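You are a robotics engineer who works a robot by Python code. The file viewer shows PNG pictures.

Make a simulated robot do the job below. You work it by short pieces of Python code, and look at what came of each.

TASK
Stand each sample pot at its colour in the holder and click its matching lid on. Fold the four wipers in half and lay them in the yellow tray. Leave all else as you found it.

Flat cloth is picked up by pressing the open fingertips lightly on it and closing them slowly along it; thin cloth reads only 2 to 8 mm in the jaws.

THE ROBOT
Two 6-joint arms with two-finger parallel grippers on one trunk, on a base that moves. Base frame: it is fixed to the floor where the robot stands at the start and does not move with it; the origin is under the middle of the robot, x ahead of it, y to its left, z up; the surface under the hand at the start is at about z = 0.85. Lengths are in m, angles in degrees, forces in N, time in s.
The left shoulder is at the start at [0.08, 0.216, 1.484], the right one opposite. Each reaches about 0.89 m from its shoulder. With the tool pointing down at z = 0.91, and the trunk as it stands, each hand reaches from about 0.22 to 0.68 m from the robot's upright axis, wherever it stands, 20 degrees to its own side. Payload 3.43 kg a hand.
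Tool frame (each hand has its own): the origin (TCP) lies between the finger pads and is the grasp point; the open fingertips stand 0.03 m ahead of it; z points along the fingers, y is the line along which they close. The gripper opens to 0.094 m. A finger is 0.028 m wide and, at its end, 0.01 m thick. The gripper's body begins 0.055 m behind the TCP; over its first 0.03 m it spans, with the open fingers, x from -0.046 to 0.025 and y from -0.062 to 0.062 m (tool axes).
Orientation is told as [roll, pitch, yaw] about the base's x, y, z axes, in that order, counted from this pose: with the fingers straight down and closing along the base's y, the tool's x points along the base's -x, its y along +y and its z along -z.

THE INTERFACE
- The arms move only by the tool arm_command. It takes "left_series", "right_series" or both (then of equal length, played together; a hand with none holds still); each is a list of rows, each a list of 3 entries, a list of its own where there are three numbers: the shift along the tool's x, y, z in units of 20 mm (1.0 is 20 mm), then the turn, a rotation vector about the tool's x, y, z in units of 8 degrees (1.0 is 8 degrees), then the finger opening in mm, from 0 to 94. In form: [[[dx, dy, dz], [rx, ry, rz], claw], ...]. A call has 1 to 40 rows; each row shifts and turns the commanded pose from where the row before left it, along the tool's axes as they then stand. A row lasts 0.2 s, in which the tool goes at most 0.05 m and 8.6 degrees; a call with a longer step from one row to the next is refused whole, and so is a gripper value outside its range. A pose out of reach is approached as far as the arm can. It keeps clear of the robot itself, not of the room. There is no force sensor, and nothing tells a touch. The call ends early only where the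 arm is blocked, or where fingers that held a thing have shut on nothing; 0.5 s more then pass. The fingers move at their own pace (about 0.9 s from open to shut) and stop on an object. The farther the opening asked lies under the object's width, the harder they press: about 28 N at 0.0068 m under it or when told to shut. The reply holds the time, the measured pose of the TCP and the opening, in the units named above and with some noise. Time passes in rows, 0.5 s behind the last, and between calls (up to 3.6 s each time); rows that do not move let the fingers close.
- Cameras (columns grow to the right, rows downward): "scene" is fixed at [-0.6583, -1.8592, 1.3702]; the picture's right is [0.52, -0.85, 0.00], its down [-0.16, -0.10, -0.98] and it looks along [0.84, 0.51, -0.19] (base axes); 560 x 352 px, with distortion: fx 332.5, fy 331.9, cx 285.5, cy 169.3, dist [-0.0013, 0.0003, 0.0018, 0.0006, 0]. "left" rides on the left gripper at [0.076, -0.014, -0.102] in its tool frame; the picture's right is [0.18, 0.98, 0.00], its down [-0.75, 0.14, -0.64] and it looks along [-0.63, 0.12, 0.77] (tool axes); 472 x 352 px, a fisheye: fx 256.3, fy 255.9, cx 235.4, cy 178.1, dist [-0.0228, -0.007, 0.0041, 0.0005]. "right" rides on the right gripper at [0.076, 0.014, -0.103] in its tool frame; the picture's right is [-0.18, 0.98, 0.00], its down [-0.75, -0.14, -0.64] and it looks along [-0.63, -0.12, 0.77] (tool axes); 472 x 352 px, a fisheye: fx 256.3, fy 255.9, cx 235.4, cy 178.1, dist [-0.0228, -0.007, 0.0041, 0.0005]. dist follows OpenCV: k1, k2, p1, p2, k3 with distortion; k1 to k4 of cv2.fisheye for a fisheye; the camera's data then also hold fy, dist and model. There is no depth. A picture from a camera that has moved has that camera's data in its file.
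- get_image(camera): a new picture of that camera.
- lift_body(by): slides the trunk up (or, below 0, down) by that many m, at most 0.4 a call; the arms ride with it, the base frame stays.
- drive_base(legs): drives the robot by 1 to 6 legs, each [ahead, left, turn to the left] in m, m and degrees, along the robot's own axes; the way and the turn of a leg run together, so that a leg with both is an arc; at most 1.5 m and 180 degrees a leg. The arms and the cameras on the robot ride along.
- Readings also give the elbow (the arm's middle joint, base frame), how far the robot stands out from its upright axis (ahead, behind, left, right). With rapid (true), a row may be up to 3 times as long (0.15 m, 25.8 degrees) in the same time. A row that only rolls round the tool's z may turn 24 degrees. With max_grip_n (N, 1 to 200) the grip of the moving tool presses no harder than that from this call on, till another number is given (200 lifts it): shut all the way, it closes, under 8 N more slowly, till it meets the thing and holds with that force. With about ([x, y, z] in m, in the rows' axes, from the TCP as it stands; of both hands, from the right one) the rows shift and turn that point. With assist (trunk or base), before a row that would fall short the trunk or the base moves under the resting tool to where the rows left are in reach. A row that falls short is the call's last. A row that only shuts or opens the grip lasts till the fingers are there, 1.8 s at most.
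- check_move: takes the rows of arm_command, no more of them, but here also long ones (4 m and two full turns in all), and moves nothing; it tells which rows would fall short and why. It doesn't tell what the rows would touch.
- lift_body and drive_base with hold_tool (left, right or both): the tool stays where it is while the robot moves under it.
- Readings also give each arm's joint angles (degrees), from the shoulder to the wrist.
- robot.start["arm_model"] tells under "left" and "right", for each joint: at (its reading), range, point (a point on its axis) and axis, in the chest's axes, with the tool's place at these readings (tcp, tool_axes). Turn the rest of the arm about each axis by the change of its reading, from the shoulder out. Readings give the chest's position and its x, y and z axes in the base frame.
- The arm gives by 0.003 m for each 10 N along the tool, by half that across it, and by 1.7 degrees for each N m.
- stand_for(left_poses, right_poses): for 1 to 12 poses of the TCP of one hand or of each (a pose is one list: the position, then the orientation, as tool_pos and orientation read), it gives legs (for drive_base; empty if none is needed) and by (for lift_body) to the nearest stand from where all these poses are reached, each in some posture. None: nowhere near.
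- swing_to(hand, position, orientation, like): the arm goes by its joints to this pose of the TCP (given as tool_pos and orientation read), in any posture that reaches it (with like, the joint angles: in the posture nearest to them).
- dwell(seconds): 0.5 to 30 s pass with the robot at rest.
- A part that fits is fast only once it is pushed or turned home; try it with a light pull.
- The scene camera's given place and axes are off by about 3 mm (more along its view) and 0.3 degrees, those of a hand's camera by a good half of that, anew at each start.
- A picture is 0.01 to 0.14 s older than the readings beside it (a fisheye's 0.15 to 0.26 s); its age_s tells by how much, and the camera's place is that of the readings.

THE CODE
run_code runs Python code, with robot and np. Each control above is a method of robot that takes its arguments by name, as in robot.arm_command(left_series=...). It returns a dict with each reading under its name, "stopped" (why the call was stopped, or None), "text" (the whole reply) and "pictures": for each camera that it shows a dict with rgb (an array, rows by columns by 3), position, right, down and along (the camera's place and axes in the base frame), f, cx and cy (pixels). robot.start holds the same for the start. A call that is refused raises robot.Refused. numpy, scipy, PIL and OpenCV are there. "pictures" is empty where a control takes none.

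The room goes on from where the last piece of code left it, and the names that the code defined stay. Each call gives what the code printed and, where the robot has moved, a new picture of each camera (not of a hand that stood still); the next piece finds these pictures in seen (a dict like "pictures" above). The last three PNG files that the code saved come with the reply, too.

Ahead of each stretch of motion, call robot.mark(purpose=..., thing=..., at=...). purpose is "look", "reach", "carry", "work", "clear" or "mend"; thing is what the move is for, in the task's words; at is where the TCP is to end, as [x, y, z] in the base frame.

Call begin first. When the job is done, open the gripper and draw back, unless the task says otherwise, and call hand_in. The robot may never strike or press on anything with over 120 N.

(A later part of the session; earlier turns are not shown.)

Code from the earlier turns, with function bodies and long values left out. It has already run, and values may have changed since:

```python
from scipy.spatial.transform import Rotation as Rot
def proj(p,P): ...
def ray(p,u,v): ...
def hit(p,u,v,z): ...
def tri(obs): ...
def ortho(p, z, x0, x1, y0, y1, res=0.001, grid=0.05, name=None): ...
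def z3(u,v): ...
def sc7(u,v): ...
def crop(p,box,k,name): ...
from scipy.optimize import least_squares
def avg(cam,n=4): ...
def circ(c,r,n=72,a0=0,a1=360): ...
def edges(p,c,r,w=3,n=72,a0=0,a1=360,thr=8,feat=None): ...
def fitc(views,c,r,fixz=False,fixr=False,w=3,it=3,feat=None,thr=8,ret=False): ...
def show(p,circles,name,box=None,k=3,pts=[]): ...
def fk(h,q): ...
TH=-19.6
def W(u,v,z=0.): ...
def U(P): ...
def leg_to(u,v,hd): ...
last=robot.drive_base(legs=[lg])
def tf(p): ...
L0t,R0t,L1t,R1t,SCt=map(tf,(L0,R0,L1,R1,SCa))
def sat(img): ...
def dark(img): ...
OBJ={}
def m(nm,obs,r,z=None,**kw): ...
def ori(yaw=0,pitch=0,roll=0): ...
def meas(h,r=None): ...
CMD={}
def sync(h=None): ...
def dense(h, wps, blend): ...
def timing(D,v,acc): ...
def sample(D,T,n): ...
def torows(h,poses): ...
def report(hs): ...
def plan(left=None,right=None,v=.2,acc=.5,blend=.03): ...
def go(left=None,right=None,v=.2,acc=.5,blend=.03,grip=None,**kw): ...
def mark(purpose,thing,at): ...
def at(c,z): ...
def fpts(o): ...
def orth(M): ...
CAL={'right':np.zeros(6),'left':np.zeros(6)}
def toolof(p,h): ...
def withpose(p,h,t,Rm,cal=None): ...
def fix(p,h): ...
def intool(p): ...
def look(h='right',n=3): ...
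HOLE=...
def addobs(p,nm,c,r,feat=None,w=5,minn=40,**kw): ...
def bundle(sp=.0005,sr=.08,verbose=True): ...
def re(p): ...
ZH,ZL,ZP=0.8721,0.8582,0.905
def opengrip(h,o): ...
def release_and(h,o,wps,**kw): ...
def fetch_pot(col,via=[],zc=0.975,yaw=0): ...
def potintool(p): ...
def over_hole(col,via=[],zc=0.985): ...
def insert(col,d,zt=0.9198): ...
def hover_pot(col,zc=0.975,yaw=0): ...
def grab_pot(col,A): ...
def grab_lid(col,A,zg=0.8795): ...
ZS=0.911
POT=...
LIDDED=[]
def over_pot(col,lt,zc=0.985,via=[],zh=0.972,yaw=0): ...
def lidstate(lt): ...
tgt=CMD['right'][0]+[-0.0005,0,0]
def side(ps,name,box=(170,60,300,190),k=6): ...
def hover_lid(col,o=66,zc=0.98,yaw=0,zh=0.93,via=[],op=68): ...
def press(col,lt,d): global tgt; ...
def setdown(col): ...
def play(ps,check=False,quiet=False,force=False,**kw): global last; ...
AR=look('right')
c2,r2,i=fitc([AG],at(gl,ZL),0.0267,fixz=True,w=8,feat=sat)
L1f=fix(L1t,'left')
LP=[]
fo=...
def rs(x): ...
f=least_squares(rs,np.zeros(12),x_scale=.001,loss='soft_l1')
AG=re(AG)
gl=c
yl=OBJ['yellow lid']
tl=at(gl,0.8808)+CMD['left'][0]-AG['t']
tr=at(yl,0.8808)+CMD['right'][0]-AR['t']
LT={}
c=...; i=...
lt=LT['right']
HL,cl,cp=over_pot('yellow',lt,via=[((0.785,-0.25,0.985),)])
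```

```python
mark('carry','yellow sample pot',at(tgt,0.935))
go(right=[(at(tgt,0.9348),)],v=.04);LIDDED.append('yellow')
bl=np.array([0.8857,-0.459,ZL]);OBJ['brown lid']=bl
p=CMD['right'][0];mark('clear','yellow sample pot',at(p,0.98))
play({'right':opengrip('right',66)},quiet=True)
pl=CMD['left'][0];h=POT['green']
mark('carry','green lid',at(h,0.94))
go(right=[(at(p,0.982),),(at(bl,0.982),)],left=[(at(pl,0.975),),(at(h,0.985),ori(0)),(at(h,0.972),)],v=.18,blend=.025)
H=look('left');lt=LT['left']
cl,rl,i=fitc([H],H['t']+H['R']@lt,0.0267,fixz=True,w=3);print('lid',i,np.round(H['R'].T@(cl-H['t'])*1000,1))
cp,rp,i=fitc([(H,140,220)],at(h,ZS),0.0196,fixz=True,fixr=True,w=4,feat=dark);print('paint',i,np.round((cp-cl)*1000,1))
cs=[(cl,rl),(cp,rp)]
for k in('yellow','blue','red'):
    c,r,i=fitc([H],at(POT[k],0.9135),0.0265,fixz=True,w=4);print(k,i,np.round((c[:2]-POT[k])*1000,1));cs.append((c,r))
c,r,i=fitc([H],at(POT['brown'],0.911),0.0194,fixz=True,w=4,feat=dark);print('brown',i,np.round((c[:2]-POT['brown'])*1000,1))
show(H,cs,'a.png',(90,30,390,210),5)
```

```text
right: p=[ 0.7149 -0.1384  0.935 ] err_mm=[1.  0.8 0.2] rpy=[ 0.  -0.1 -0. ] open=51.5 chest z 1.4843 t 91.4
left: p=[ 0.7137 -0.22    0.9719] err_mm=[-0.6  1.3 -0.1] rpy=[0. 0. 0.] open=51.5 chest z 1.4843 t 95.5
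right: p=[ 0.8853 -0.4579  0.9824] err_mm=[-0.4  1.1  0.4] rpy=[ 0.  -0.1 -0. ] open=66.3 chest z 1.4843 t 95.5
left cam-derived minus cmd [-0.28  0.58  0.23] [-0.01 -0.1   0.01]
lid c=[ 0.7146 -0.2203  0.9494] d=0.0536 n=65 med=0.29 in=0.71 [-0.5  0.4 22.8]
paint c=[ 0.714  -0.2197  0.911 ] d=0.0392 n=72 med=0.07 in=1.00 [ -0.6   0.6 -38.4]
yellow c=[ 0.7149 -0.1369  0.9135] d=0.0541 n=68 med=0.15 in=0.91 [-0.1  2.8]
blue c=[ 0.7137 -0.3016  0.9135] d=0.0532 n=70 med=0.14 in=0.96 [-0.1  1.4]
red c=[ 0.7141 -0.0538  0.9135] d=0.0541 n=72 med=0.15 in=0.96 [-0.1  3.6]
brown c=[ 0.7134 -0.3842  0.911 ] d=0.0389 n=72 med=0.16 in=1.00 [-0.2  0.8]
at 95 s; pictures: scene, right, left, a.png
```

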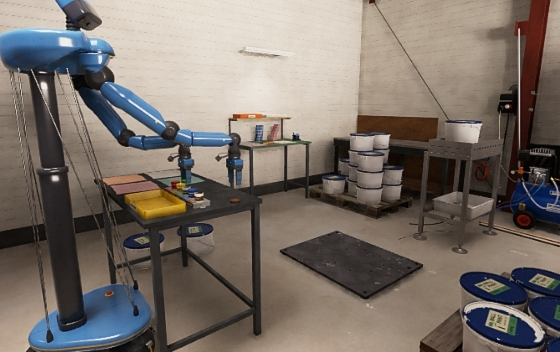

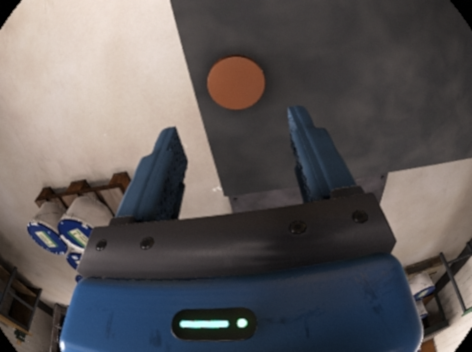

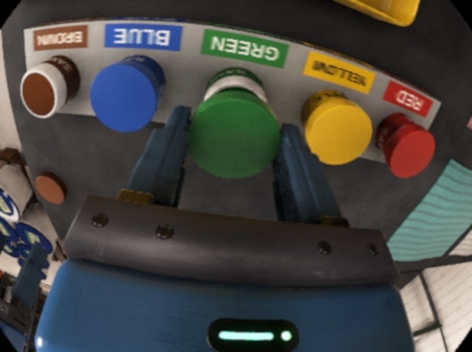

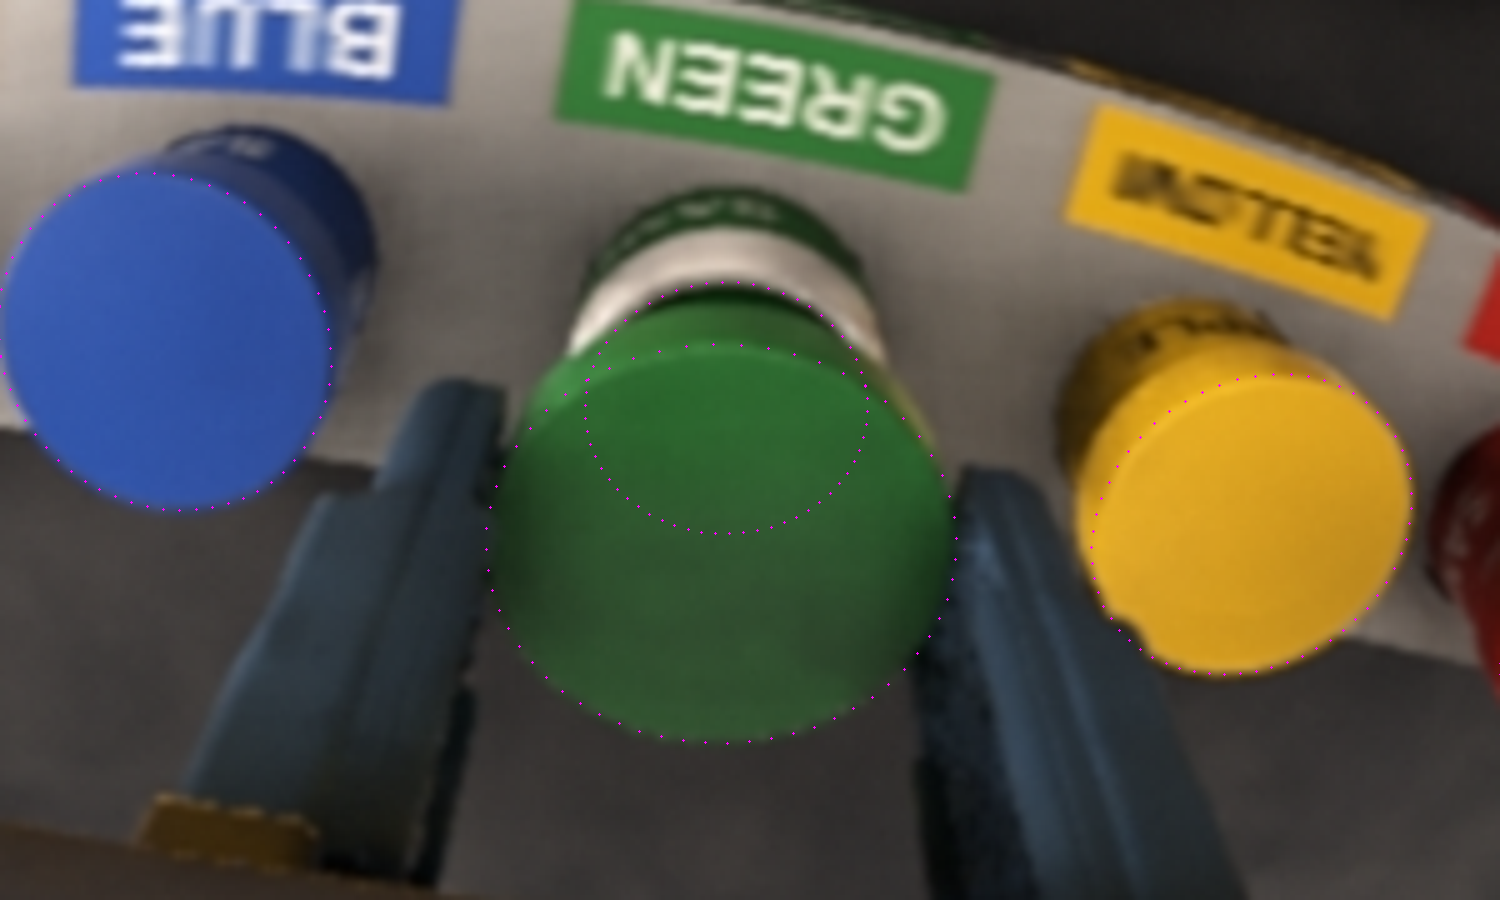

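```python
def lidstate(lt,h='right'):
    p=look(h);
    c,r,i=fitc([p],p['t']+p['R']@lt,0.0266,fixz=True,w=5)
    print('   cmd z %.4f tool z %.4f'%(CMD[h][0][2],p['t'][2]),'lid in tool',np.round(p['R'].T@(c-p['t'])*1000,1),i)
    return p
def press(col,lt,d,h='right'):
    global tgt
    tgt=CMD[h][0]+[d[0],d[1],0]
    mark('work',col+' lid',at(tgt,0.934))
    go(**{h:[(at(tgt,0.958),),(at(tgt,0.924),)]},v=.04,blend=.004);Pa=lidstate(lt,h)
    mark('work',col+' lid',at(tgt,0.9425))
    go(**{h:[(at(tgt,0.9425),)]},v=.04);Pb=lidstate(lt,h)
    side([Pa,Pb],'a.png')
press('green',lt,(-0.0006,0.0007),'left')
```

```text
left: p=[ 0.7144 -0.2203  0.9331] err_mm=[0.7 0.3 9.1] rpy=[ 0.  -0.3  0.2] open=51.8 chest z 1.4845 t 97.4
left cam-derived minus cmd [ 1.05 -0.26  9.45] [-0.01 -0.34  0.2 ]
   cmd z 0.9240 tool z 0.9334 lid in tool [-1.2  0.5 22.8] c=[ 0.7161 -0.2204  0.9107] d=0.0537 n=61 med=0.22 in=0.75
left: p=[ 0.7136 -0.2203  0.9428] err_mm=[-0.1  0.3  0.3] rpy=[ 0.1 -0.3 -0.1] open=51.5 chest z 1.4843 t 99.0
left cam-derived minus cmd [ 0.44 -0.3   0.71] [ 0.03 -0.3  -0.03]
   cmd z 0.9425 tool z 0.9432 lid in tool [-2.1  0.9 22.8] c=[ 0.7164 -0.22    0.9204] d=0.0544 n=57 med=0.27 in=0.77
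at 99 s; pictures: scene, left, a.png
```

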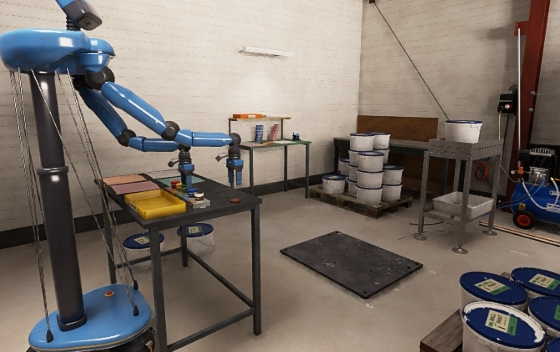

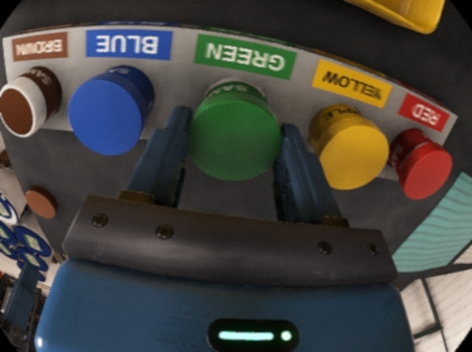

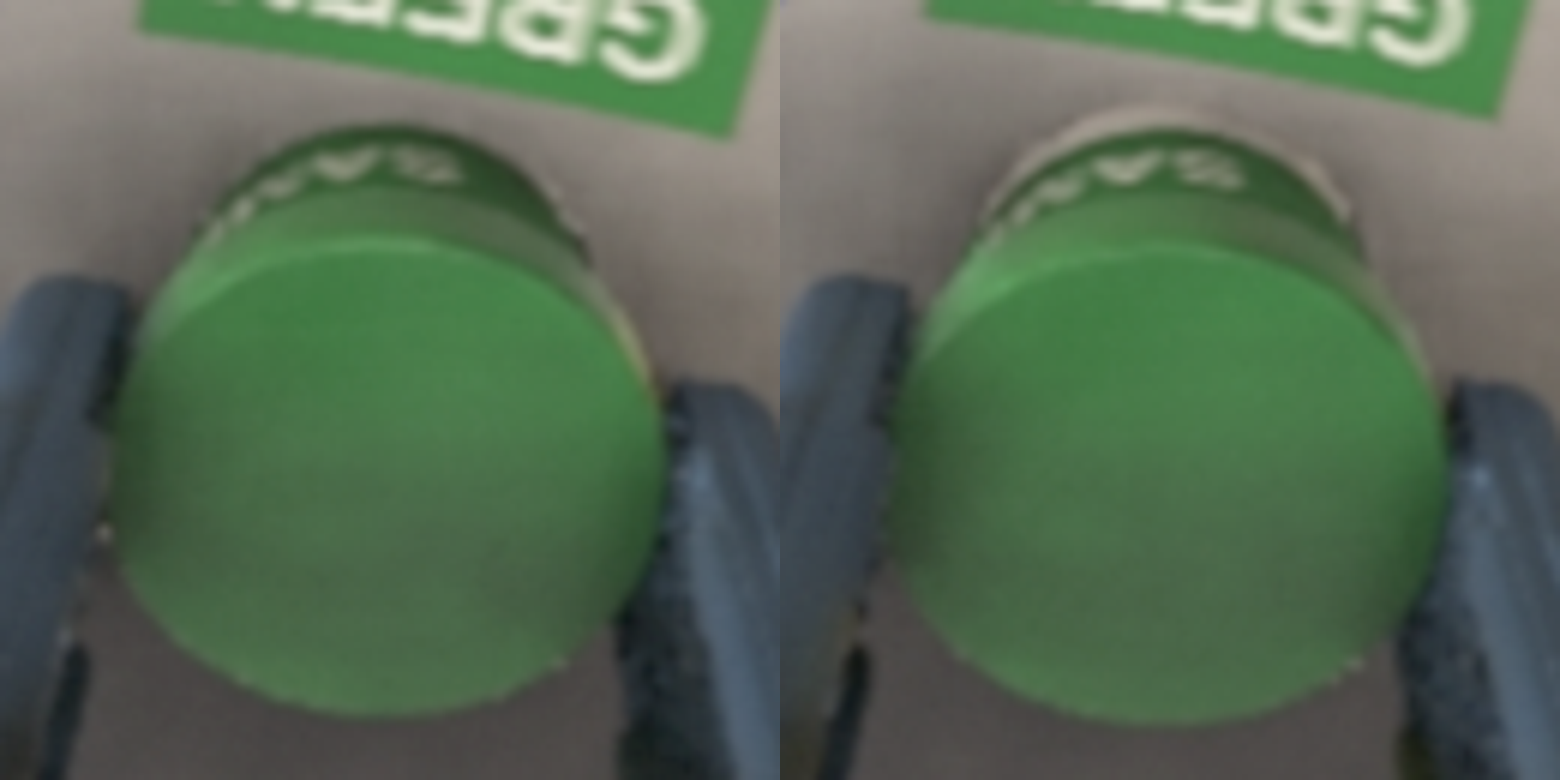

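```python
mark('carry','green sample pot',at(tgt,0.933))
go(left=[(at(tgt,0.9322),)],v=.04);LIDDED.append('green')
p=CMD['left'][0];mark('clear','green sample pot',(0.717,0.02,1.01))
play({'left':opengrip('left',64)},quiet=True)
go(left=[(at(p,0.985),),((0.717,0.02,1.01),ori(-90),50)],v=.2)
r=go(right=[(at(bl,0.8795),)],check=True)
```

```text
left: p=[ 0.7137 -0.2202  0.9331] err_mm=[0.  0.4 0.9] rpy=[ 0.1 -0.2 -0.1] open=51.5 chest z 1.4843 t 99.7
left: p=[0.7165 0.0206 1.0098] err_mm=[-0.5  0.6 -0.2] rpy=[  0.    0.1 -90.1] open=50.5 chest z 1.4843 t 105.1
5 rows: right hand would fall short: row 3, 4, 5 (row 3: the arm is stretched; short by 0.013 m and 0.0 degrees; the last pose is in reach with the trunk moved by -0.05 m; with assist the robot looks for a place from which the rows are in reach)
at 105 s; pictures: scene, left
```

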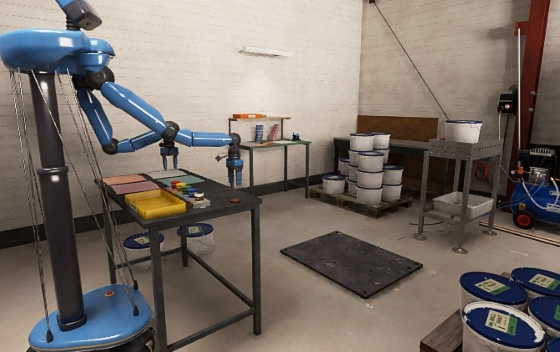

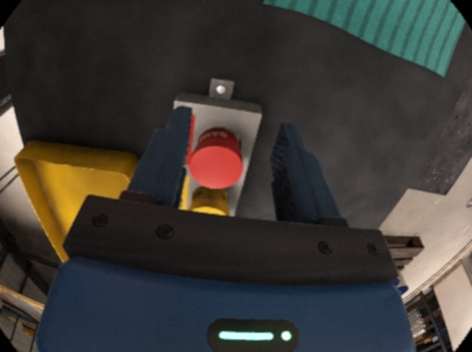

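```python
def lift(by):
    global last
    z0=last['chest position'][2]
    last=robot.lift_body(by=by);dz=last['chest position'][2]-z0
    for h in CMD: CMD[h][0]=CMD[h][0]+[0,0,dz]
    report(['left','right'])
mark('reach','brown lid',at(bl,0.8808))
lift(-0.055)
A=look();c,r,i=fitc([A],at(bl,ZL),0.0267,fixz=True,w=6,feat=sat);print(i)
c,r,i=fitc([A],c,0.0267,fixz=True,w=2.5);print(i);OBJ['brown lid']=c
GL,lt=grab_lid('brown',A,zg=0.8808)
```

```text
left: p=[0.7167 0.0202 0.9551] err_mm=[-0.3  0.2  0.3] rpy=[  0.    0.1 -90.1] open=50.5 chest z 1.4291 t 106.4
right: p=[ 0.8859 -0.4581  0.9272] err_mm=[0.2 0.9 0.4] rpy=[ 0.  -0.1 -0. ] open=66.3 chest z 1.4291 t 106.4
right cam-derived minus cmd [-0.15 -0.23  1.17] [-0.1  -0.18  0.03]
c=[ 0.8851 -0.4586  0.8582] d=0.0532 n=70 med=0.08 in=0.91
c=[ 0.8852 -0.4588  0.8582] d=0.0531 n=72 med=0.06 in=0.99
right: p=[ 0.8858 -0.4573  0.8797] err_mm=[0.5 1.2 0.1] rpy=[0. 0. 0.] open=52.1 chest z 1.4291 t 108.7
right cam-derived minus cmd [0.23 0.11 0.82] [-0.08 -0.02  0.05]
lid in tool [-0.2 -0.3 22.3] c=[ 0.8858 -0.4587  0.8582] d=0.0530 n=69 med=0.10 in=0.93
at 109 s; pictures: scene, right, left, a.png
```

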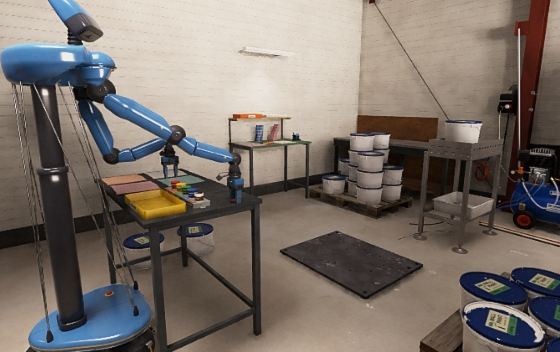

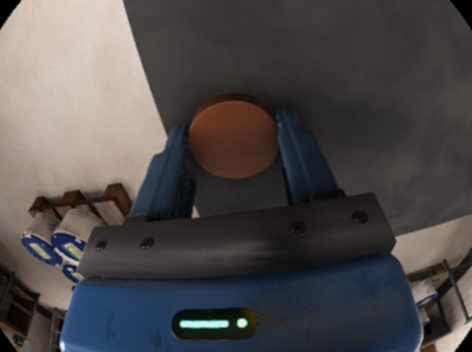

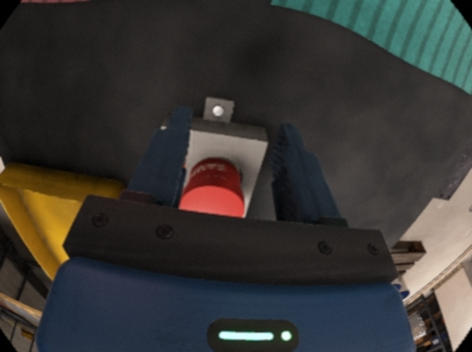

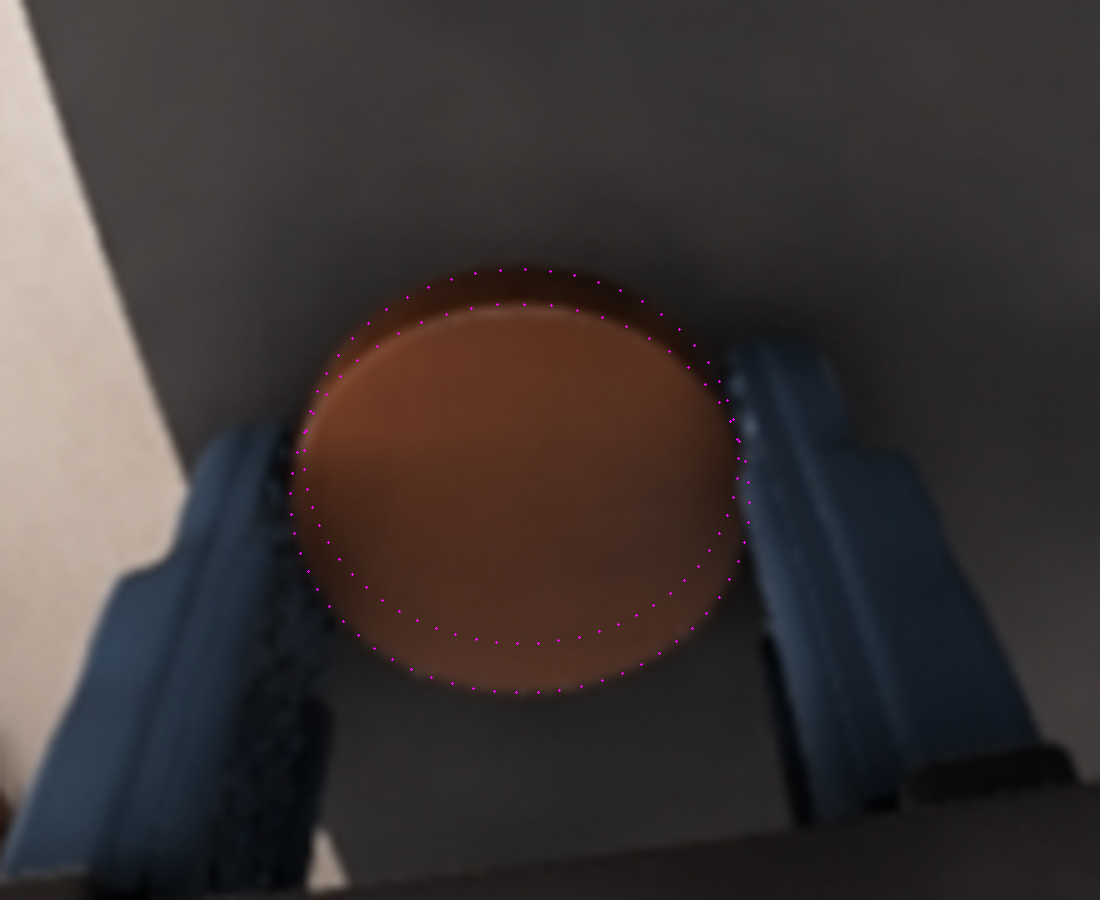

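```python
h=POT['brown']
mark('carry','brown lid',at(h,0.94))
lift(0.074)
go(right=[((0.76,-0.405,0.975),),(at(h,0.972),)],v=.18)
H=look()
cl,rl,i=fitc([H],H['t']+H['R']@lt,0.0267,fixz=True,w=3);print('lid',i,np.round(H['R'].T@(cl-H['t'])*1000,1))
cp,rp,i=fitc([(H,140,220)],at(h,ZS),0.0196,fixz=True,fixr=True,w=4,feat=dark);print('paint',i,np.round((cp-cl)*1000,1))
show(H,[(cl,rl),(cp,rp)],'a.png',(110,30,390,210),5)
```

```text
left: p=[0.7163 0.0208 1.0285] err_mm=[-0.7  0.8  0.3] rpy=[  0.    0.1 -90.1] open=50.5 chest z 1.5025 t 110.2
right: p=[ 0.8852 -0.4576  0.9531] err_mm=[-0.1  1.   0.1] rpy=[0. 0. 0.] open=52.1 chest z 1.5025 t 110.2
right: p=[ 0.714  -0.3837  0.973 ] err_mm=[0.4 1.3 1. ] rpy=[0. 0. 0.] open=52.1 chest z 1.5025 t 112.1
right cam-derived minus cmd [-0.04  0.1   1.9 ] [-0.09 -0.06  0.05]
lid c=[ 0.7139 -0.3852  0.9516] d=0.0529 n=64 med=0.17 in=0.80 [-0.3 -0.2 22.3]
paint c=[ 0.7134 -0.384   0.911 ] d=0.0392 n=72 med=0.05 in=1.00 [ -0.5   1.2 -40.6]
at 112 s; pictures: scene, right, left, a.png
```

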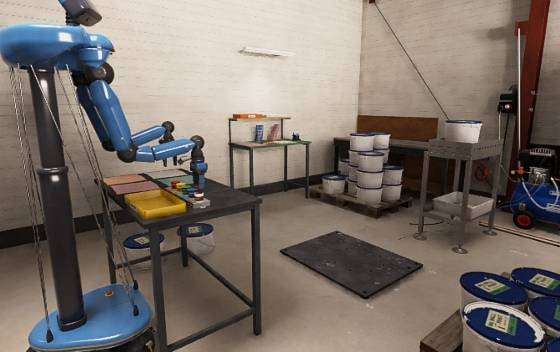

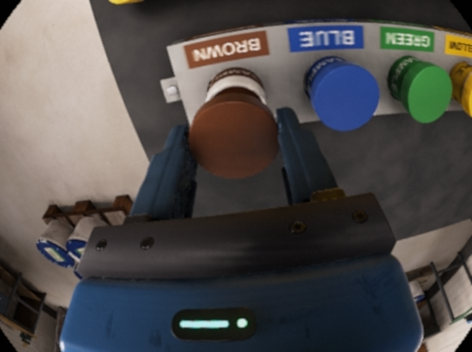

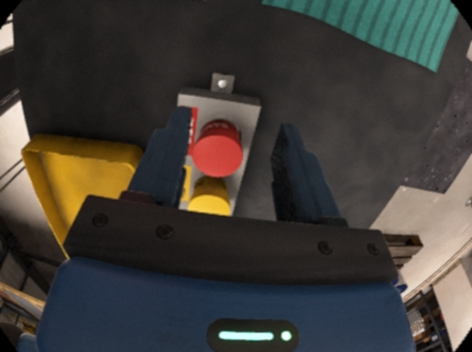

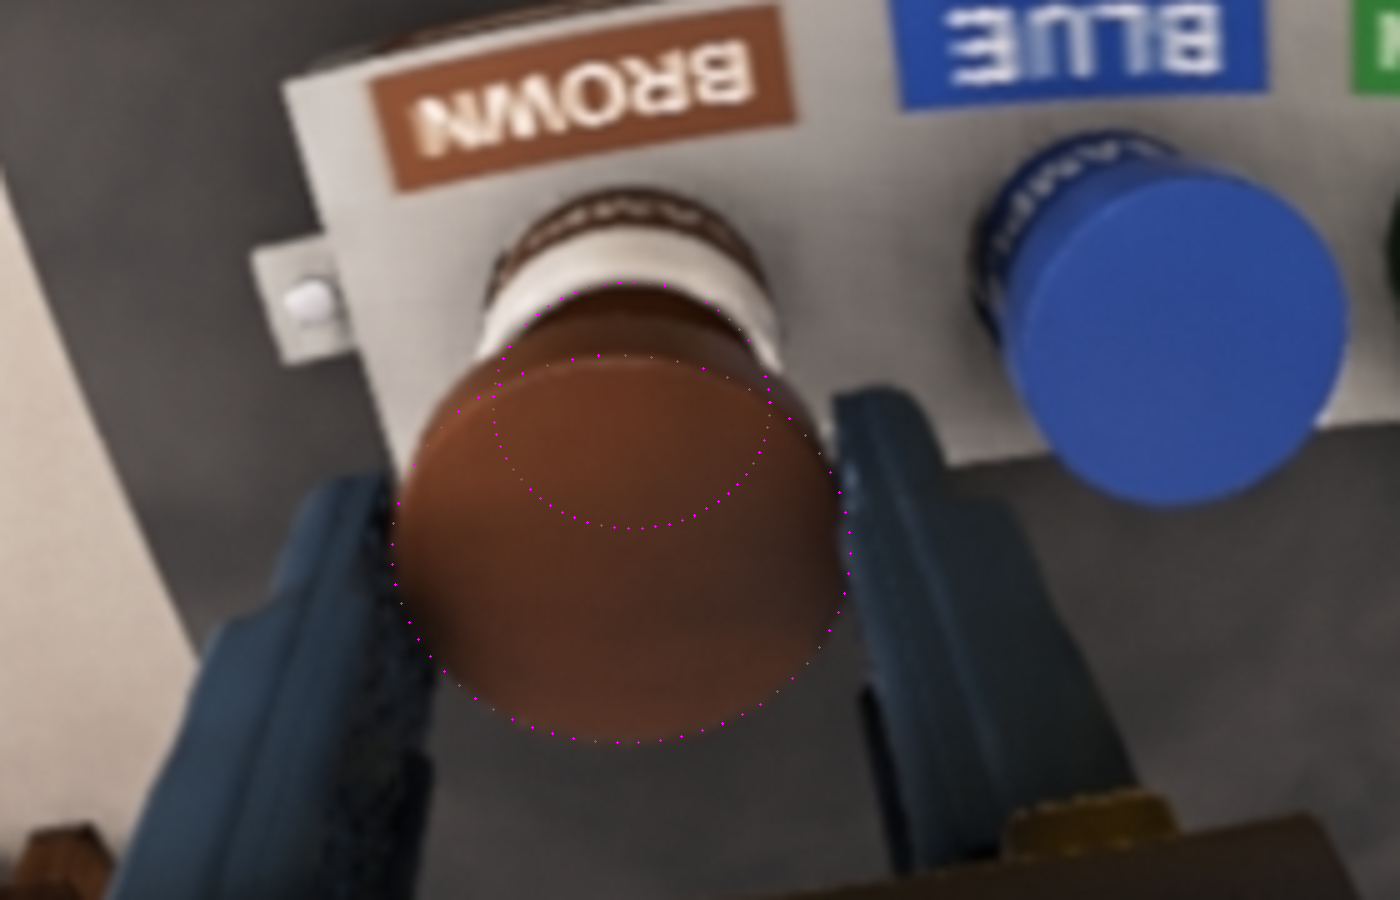

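```python
CMD['right'][0]=CMD['right'][0]+[0,0,0.001]
press('brown',lt,(cp-cl)[:2])
```

```text
right: p=[ 0.7139 -0.3826  0.9325] err_mm=[0.8 1.2 8.5] rpy=[-0.3 -0.3  0. ] open=52.5 chest z 1.5027 t 114.0
right cam-derived minus cmd [0.47 0.17 9.3 ] [-0.33 -0.38  0.06]
   cmd z 0.9240 tool z 0.9333 lid in tool [-0.6 -0.5 22.3] c=[ 0.7143 -0.3842  0.911 ] d=0.0529 n=65 med=0.16 in=0.82
right: p=[ 0.7136 -0.3826  0.9414] err_mm=[ 0.5  1.2 -1.1] rpy=[-0.2 -0.3  0. ] open=52.1 chest z 1.5024 t 114.9
right cam-derived minus cmd [ 0.05  0.11 -0.21] [-0.3  -0.31  0.05]
   cmd z 0.9425 tool z 0.9423 lid in tool [-1.5 -0.7 22.3] c=[ 0.7148 -0.3845  0.92  ] d=0.0538 n=64 med=0.15 in=0.77
at 115 s; pictures: scene, right, a.png
```

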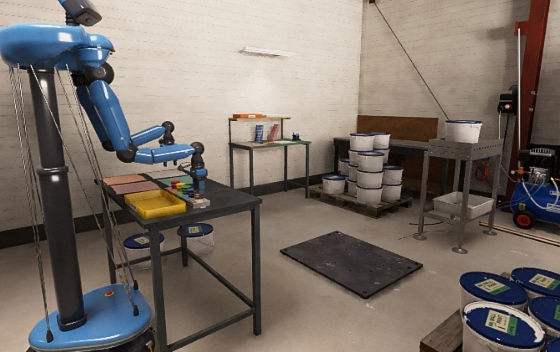

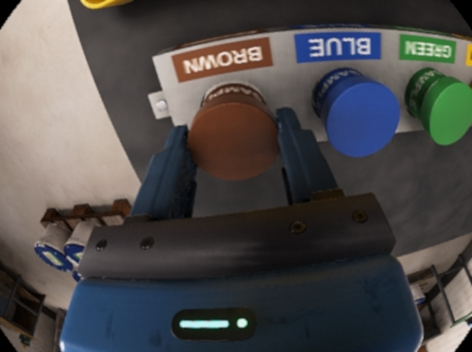

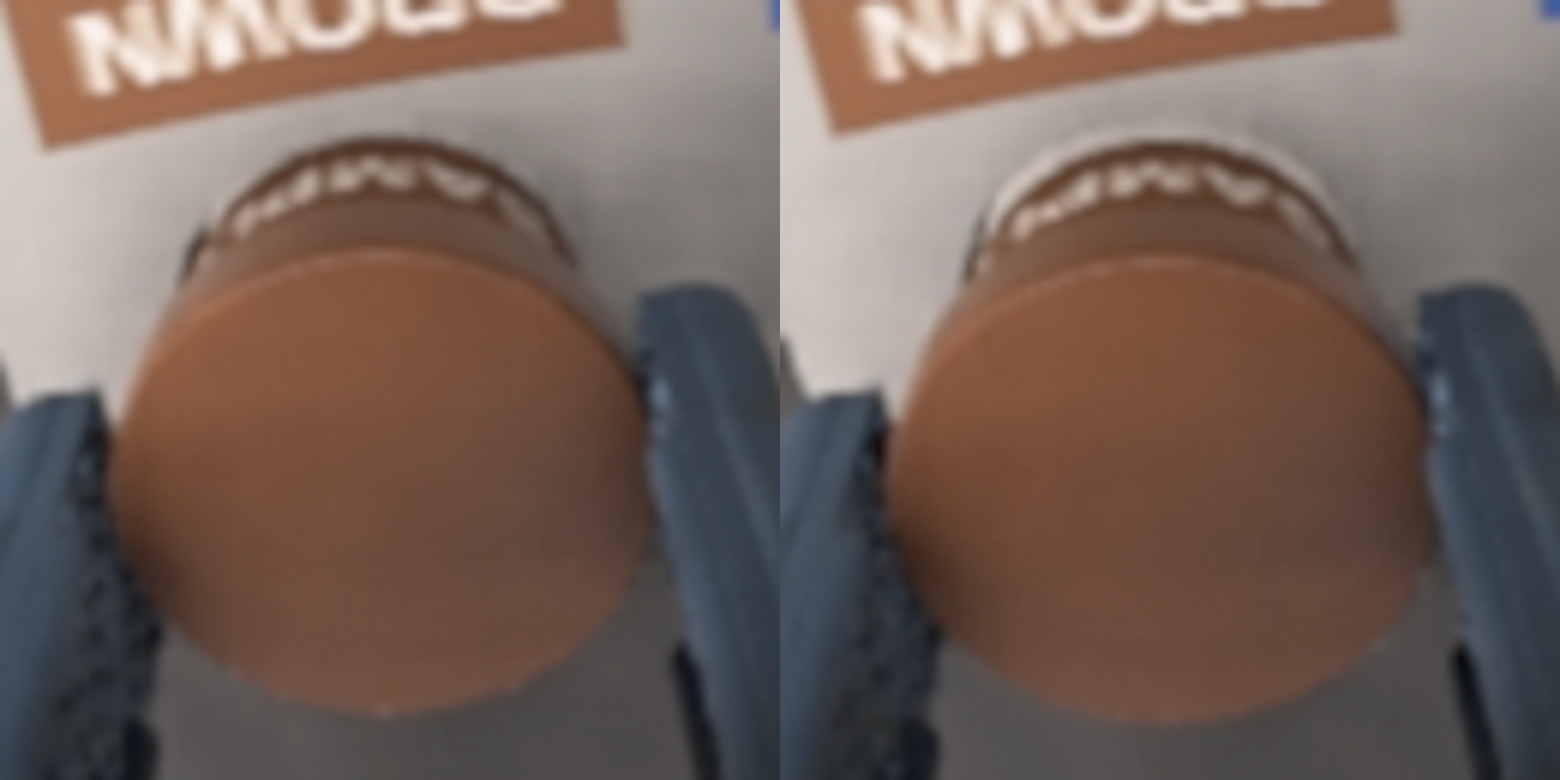

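```python
mark('carry','brown sample pot',at(tgt,0.933))
go(right=[(at(tgt,0.9332),)],v=.04);LIDDED.append('brown')
p=CMD['right'][0];mark('clear','brown sample pot',(0.717,-0.175,1.028))
play({'right':opengrip('right',66)},quiet=True)
go(right=[(at(p,0.99),),((0.717,-0.175,1.028),ori(90),50)],v=.2)
def base():
    x,y,h=last['robot x, y, heading'];q=U([x,y,0]);return np.array([q[0],q[1],h-TH])
def resync():
    for h in('left','right'):
        p=look(h,1);CMD[h][0]=p['t'].copy();CMD[h][1]=p['R'].copy()
def drive(*stands,**kw):
    global last
    x,y,h=last['robot x, y, heading'];legs=[];keep=last
    for st in stands:
        legs.append(leg_to(*st));T=W(st[0],st[1]);last={'robot x, y, heading':[T[0],T[1],st[2]+TH]}
    last=keep
    last=robot.drive_base(legs=legs,**kw)
    print('base',np.round(base(),3),last['stopped'],'t',last['time'],[l for l in last['text'].split('\n') if ':' not in l or 'bump' in l])
    for h in('left','right'):
        t,Rm=toolof(tf(robot.get_image(camera=h)['pictures'][h]),h);CMD[h][0]=t;CMD[h][1]=Rm
    report(['left','right'])
mark('reach','pink wiper',(0.557,0.125,1.028))
drive((0.08,0.22,0))
WL=look('left');WR=look('right')
ortho(WL,0.851,0.38,0.78,0.0,0.45,res=.0005,name='a.png');ortho(WR,0.851,0.38,0.78,0.0,0.45,res=.0005,name='b.png')
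```

```text
right: p=[ 0.7137 -0.3827  0.9327] err_mm=[ 0.6  1.1 -0.5] rpy=[-0.1 -0.2 -0. ] open=52.1 chest z 1.5025 t 115.7
right: p=[ 0.7167 -0.174   1.0277] err_mm=[-0.3  1.  -0.3] rpy=[-0.3  0.  90. ] open=50.2 chest z 1.5025 t 119.7
base [0.079 0.217 0.1  ] None t 122.6 []
left: p=[0.5544 0.3183 1.0289] err_mm=[-0.3  0.7 -0.5] rpy=[  0.    0.2 -89.9] open=50.5 chest z 1.5025 t 122.6
right: p=[0.5557 0.1238 1.027 ] err_mm=[ 0.5  1.1 -0.6] rpy=[-0.3 -0.1 90.1] open=50.2 chest z 1.5025 t 122.6
left cam-derived minus cmd [0. 0. 0.] [-4.000e-02  3.000e-02 -8.986e+01]
right cam-derived minus cmd [0. 0. 0.] [-2.500e-01 -7.000e-02  9.012e+01]
at 123 s; pictures: scene, right, left, a.png, b.png
```

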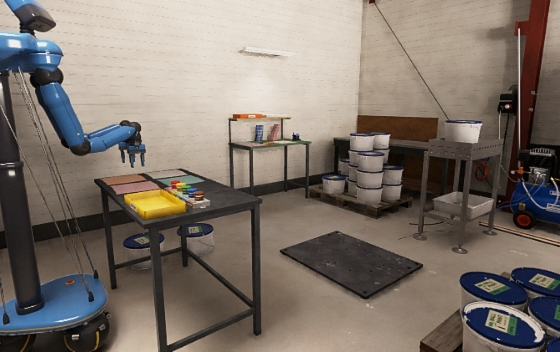

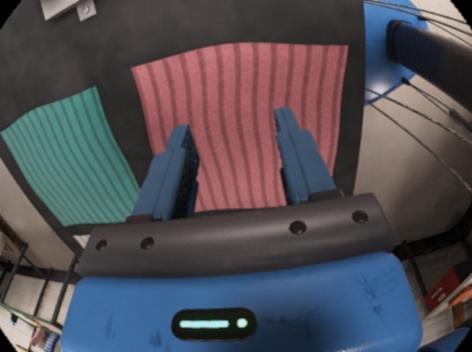

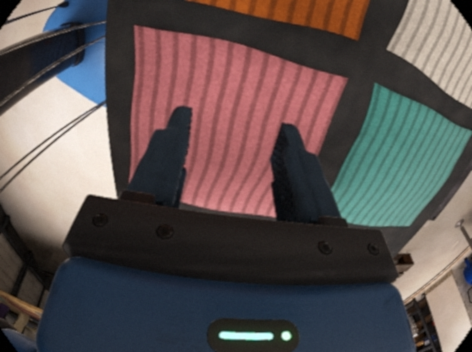

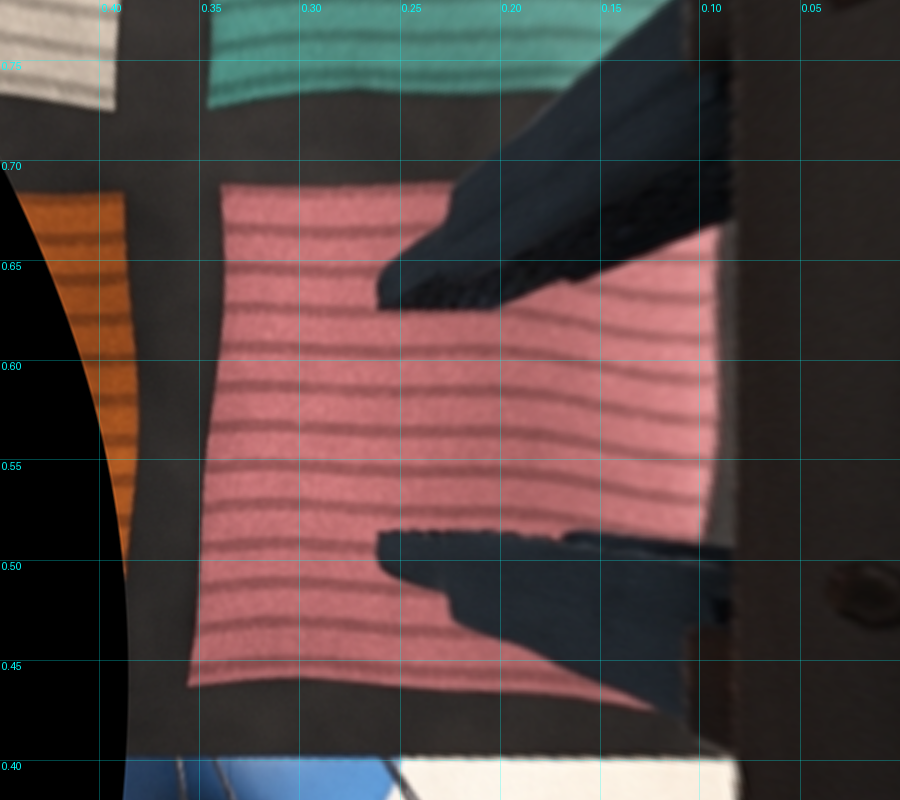

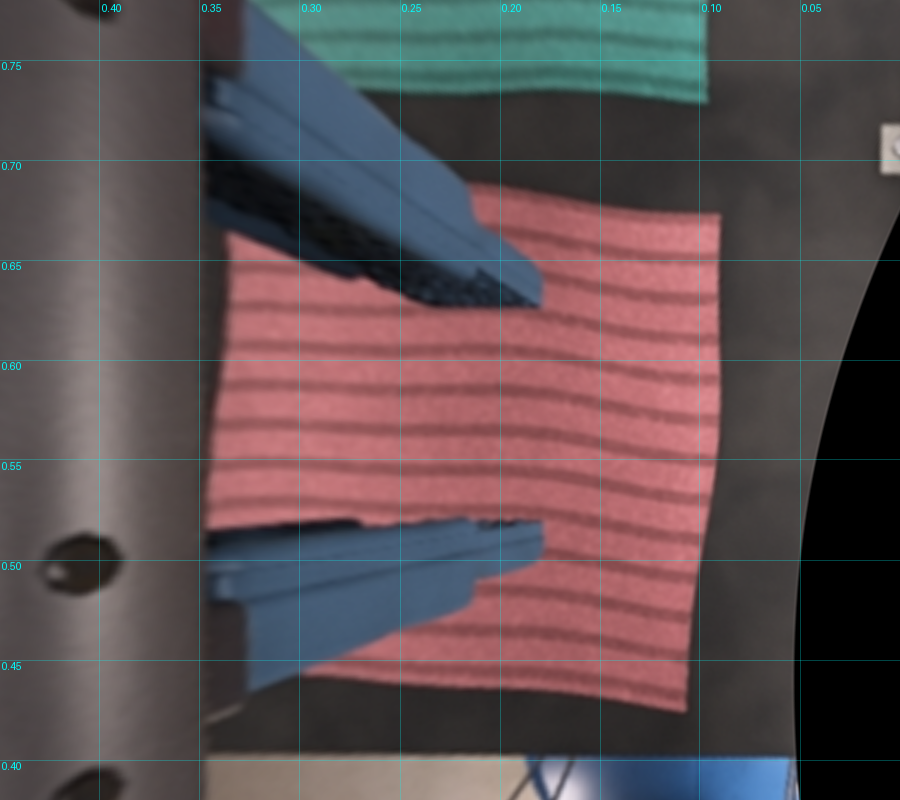

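```python
def onto(name,pl,pr,z=0.8797,o=50):
    pl=np.array(pl);pr=np.array(pr);d=pl-pr;yw=-np.degrees(np.arctan2(d[0],d[1]));print('yaw',yw,'span',np.linalg.norm(d))
    mark('reach',name,at(pr,z))
    go(left=[(at(pl,0.92),ori(-90+yw),o),(at(pl,z),)],right=[(at(pr,0.92),ori(90+yw),o),(at(pr,z),)],v=.14,acc=.25,blend=.02)
    return look('left'),look('right')
TL,TR=onto('pink wiper',(0.564,0.318),(0.551,0.120))
```

```text
yaw -3.75645254780404 span 0.1984263087395419
left: p=[0.563  0.3211 0.8815] err_mm=[-1.   3.1  1.8] rpy=[  0.1   0.4 -93.7] open=50.5 chest z 1.5027 t 124.6
right: p=[0.5509 0.1225 0.8814] err_mm=[-0.1  2.5  1.7] rpy=[-0.   0.2 86.3] open=50.2 chest z 1.5027 t 124.6
left cam-derived minus cmd [-0.51  2.44  2.24] [  0.13   0.22 -93.66]
right cam-derived minus cmd [-0.53  1.4   2.4 ] [ 0.    0.23 86.32]
at 125 s; pictures: scene, right, left
```

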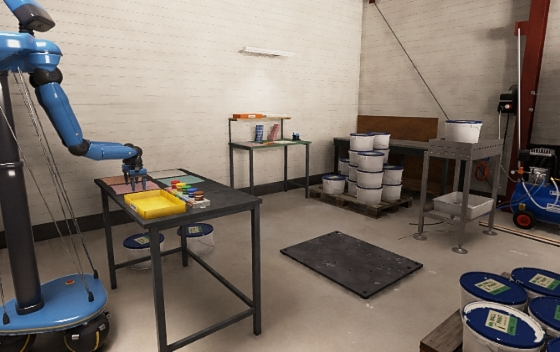

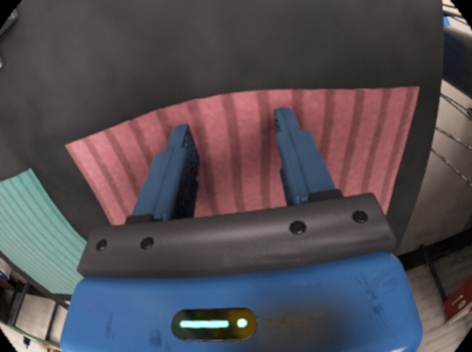

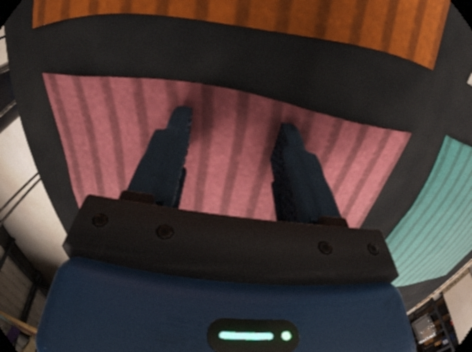

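```python
def pinch(name):
    mark('work',name,CMD['right'][0])
    play({h:[(CMD[h][0],CMD[h][1],o) for o in(44,38,32,26,20,14,7,0)] for h in('left','right')})
    a,b=look('left'),look('right');return a,b
PL,PR=pinch('pink wiper')
side([PL,PR],'a.png',(36,20,436,240),2)
```

```text
left: p=[0.5631 0.3207 0.8815] err_mm=[-0.9  2.7  1.8] rpy=[  0.2   0.1 -93.7] open=2.6 chest z 1.5025 t 127.9
right: p=[0.5504 0.1228 0.8814] err_mm=[-0.6  2.8  1.7] rpy=[-0.3  0.2 86.2] open=2.6 chest z 1.5025 t 127.9
left cam-derived minus cmd [-0.58  2.04  2.28] [ 2.100e-01 -2.000e-02 -9.362e+01]
right cam-derived minus cmd [-1.08  1.76  2.34] [-0.3   0.18 86.26]
at 128 s; pictures: scene, right, left, a.png
```

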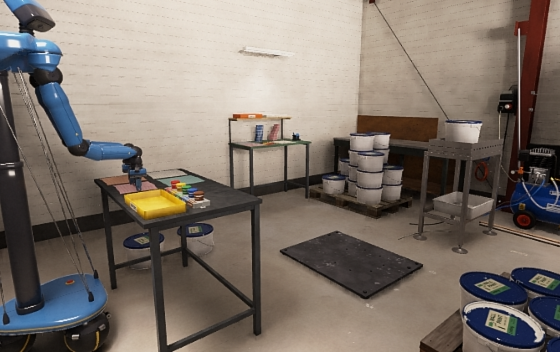

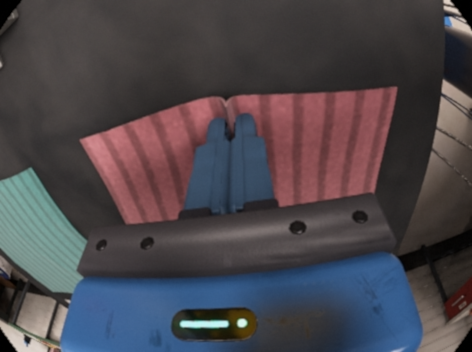

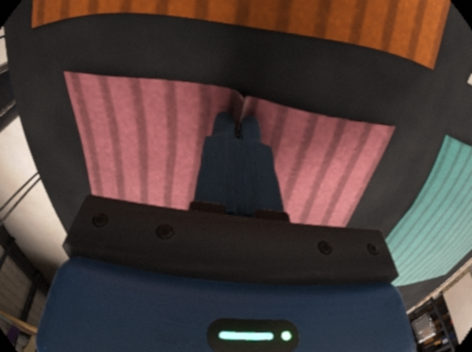

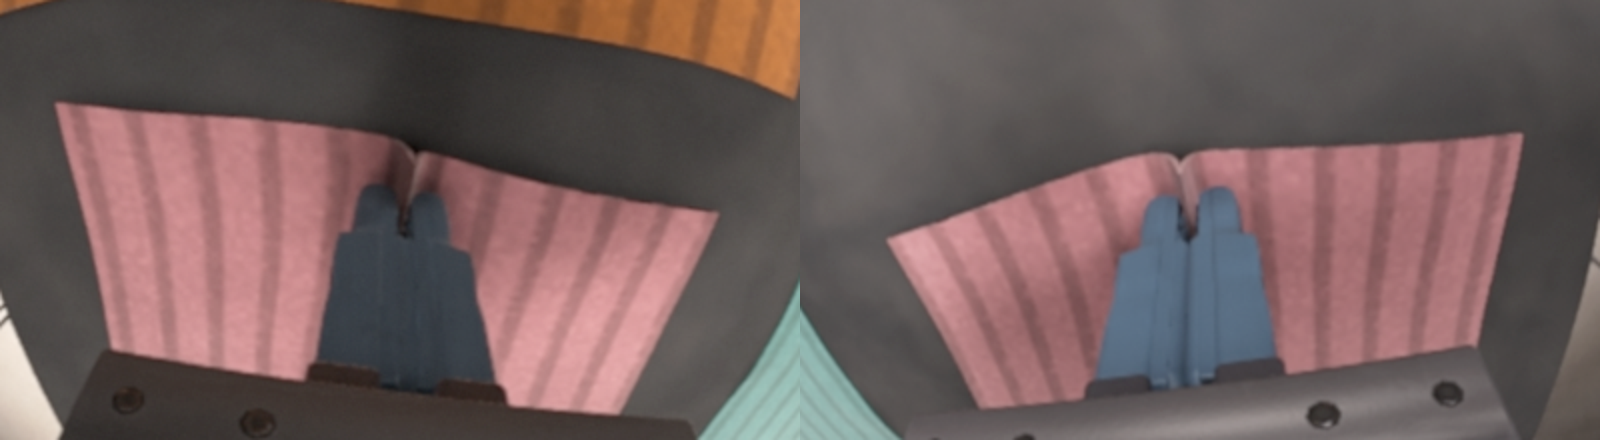

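```python
SPAN=[0.1984]
def barpose(c,yaw=0,tilt=0,o=None,span=None):
    # c: middle between the two fingertip ends
    span=span or SPAN[0];Rb=Rot.from_euler('z',yaw,degrees=True).as_matrix()@Rot.from_euler('y',-tilt,degrees=True).as_matrix();out={}
    for h,sg in(('left',1),('right',-1)):
        Rm=Rb@ori(-90*sg);tip=np.array(c)+Rb@[0,sg*span/2,0]
        out[h]=(tip-Rm@[0,0,.03],Rm,o)
    return out
def bar(wps,**kw):
    P=[barpose(*w) for w in wps]
    return go(left=[p['left'] for p in P],right=[p['right'] for p in P],**kw)
def barnow():
    t={h:CMD[h][0]+CMD[h][1]@[0,0,.03] for h in CMD};d=t['left']-t['right']
    return (t['left']+t['right'])/2,-np.degrees(np.arctan2(d[0],d[1])),np.linalg.norm(d)
c,yw,sp=barnow();print(c,yw,sp)
wp=[(at(c,0.93),yw,0),(at(c,1.025),0,10)]
r=bar(wp,v=.12,acc=.25,check=True)
mark('work','pink wiper',at(CMD['right'][0],1.055))
bar(wp,v=.12,acc=.25)
UL,UR=look('left'),look('right')
sc=avg('scene',4);crop(sc,(90,120,230,230),8,'a.png')
side([UL,UR],'b.png',(136,20,336,200),4)
```

```text
[0.5575 0.219  0.8497] -3.75645254780404 0.1984263087395419
10 rows: every row is in reach
left: p=[0.5516 0.3212 1.054 ] err_mm=[-0.7  3.  -0.5] rpy=[  9.8   0.1 -90.2] open=2.3 chest z 1.5025 t 130.3
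right: p=[0.5515 0.123  1.0544] err_mm=[-0.8  3.2 -0.1] rpy=[-9.8  0.  90.1] open=2.6 chest z 1.5025 t 130.3
left cam-derived minus cmd [-0.22  2.21 -0.1 ] [ 9.780e+00 -4.000e-02 -9.014e+01]
right cam-derived minus cmd [-1.3   1.89  0.36] [-9.78 -0.   90.09]
at 131 s; pictures: scene, right, left, a.png, b.png
```

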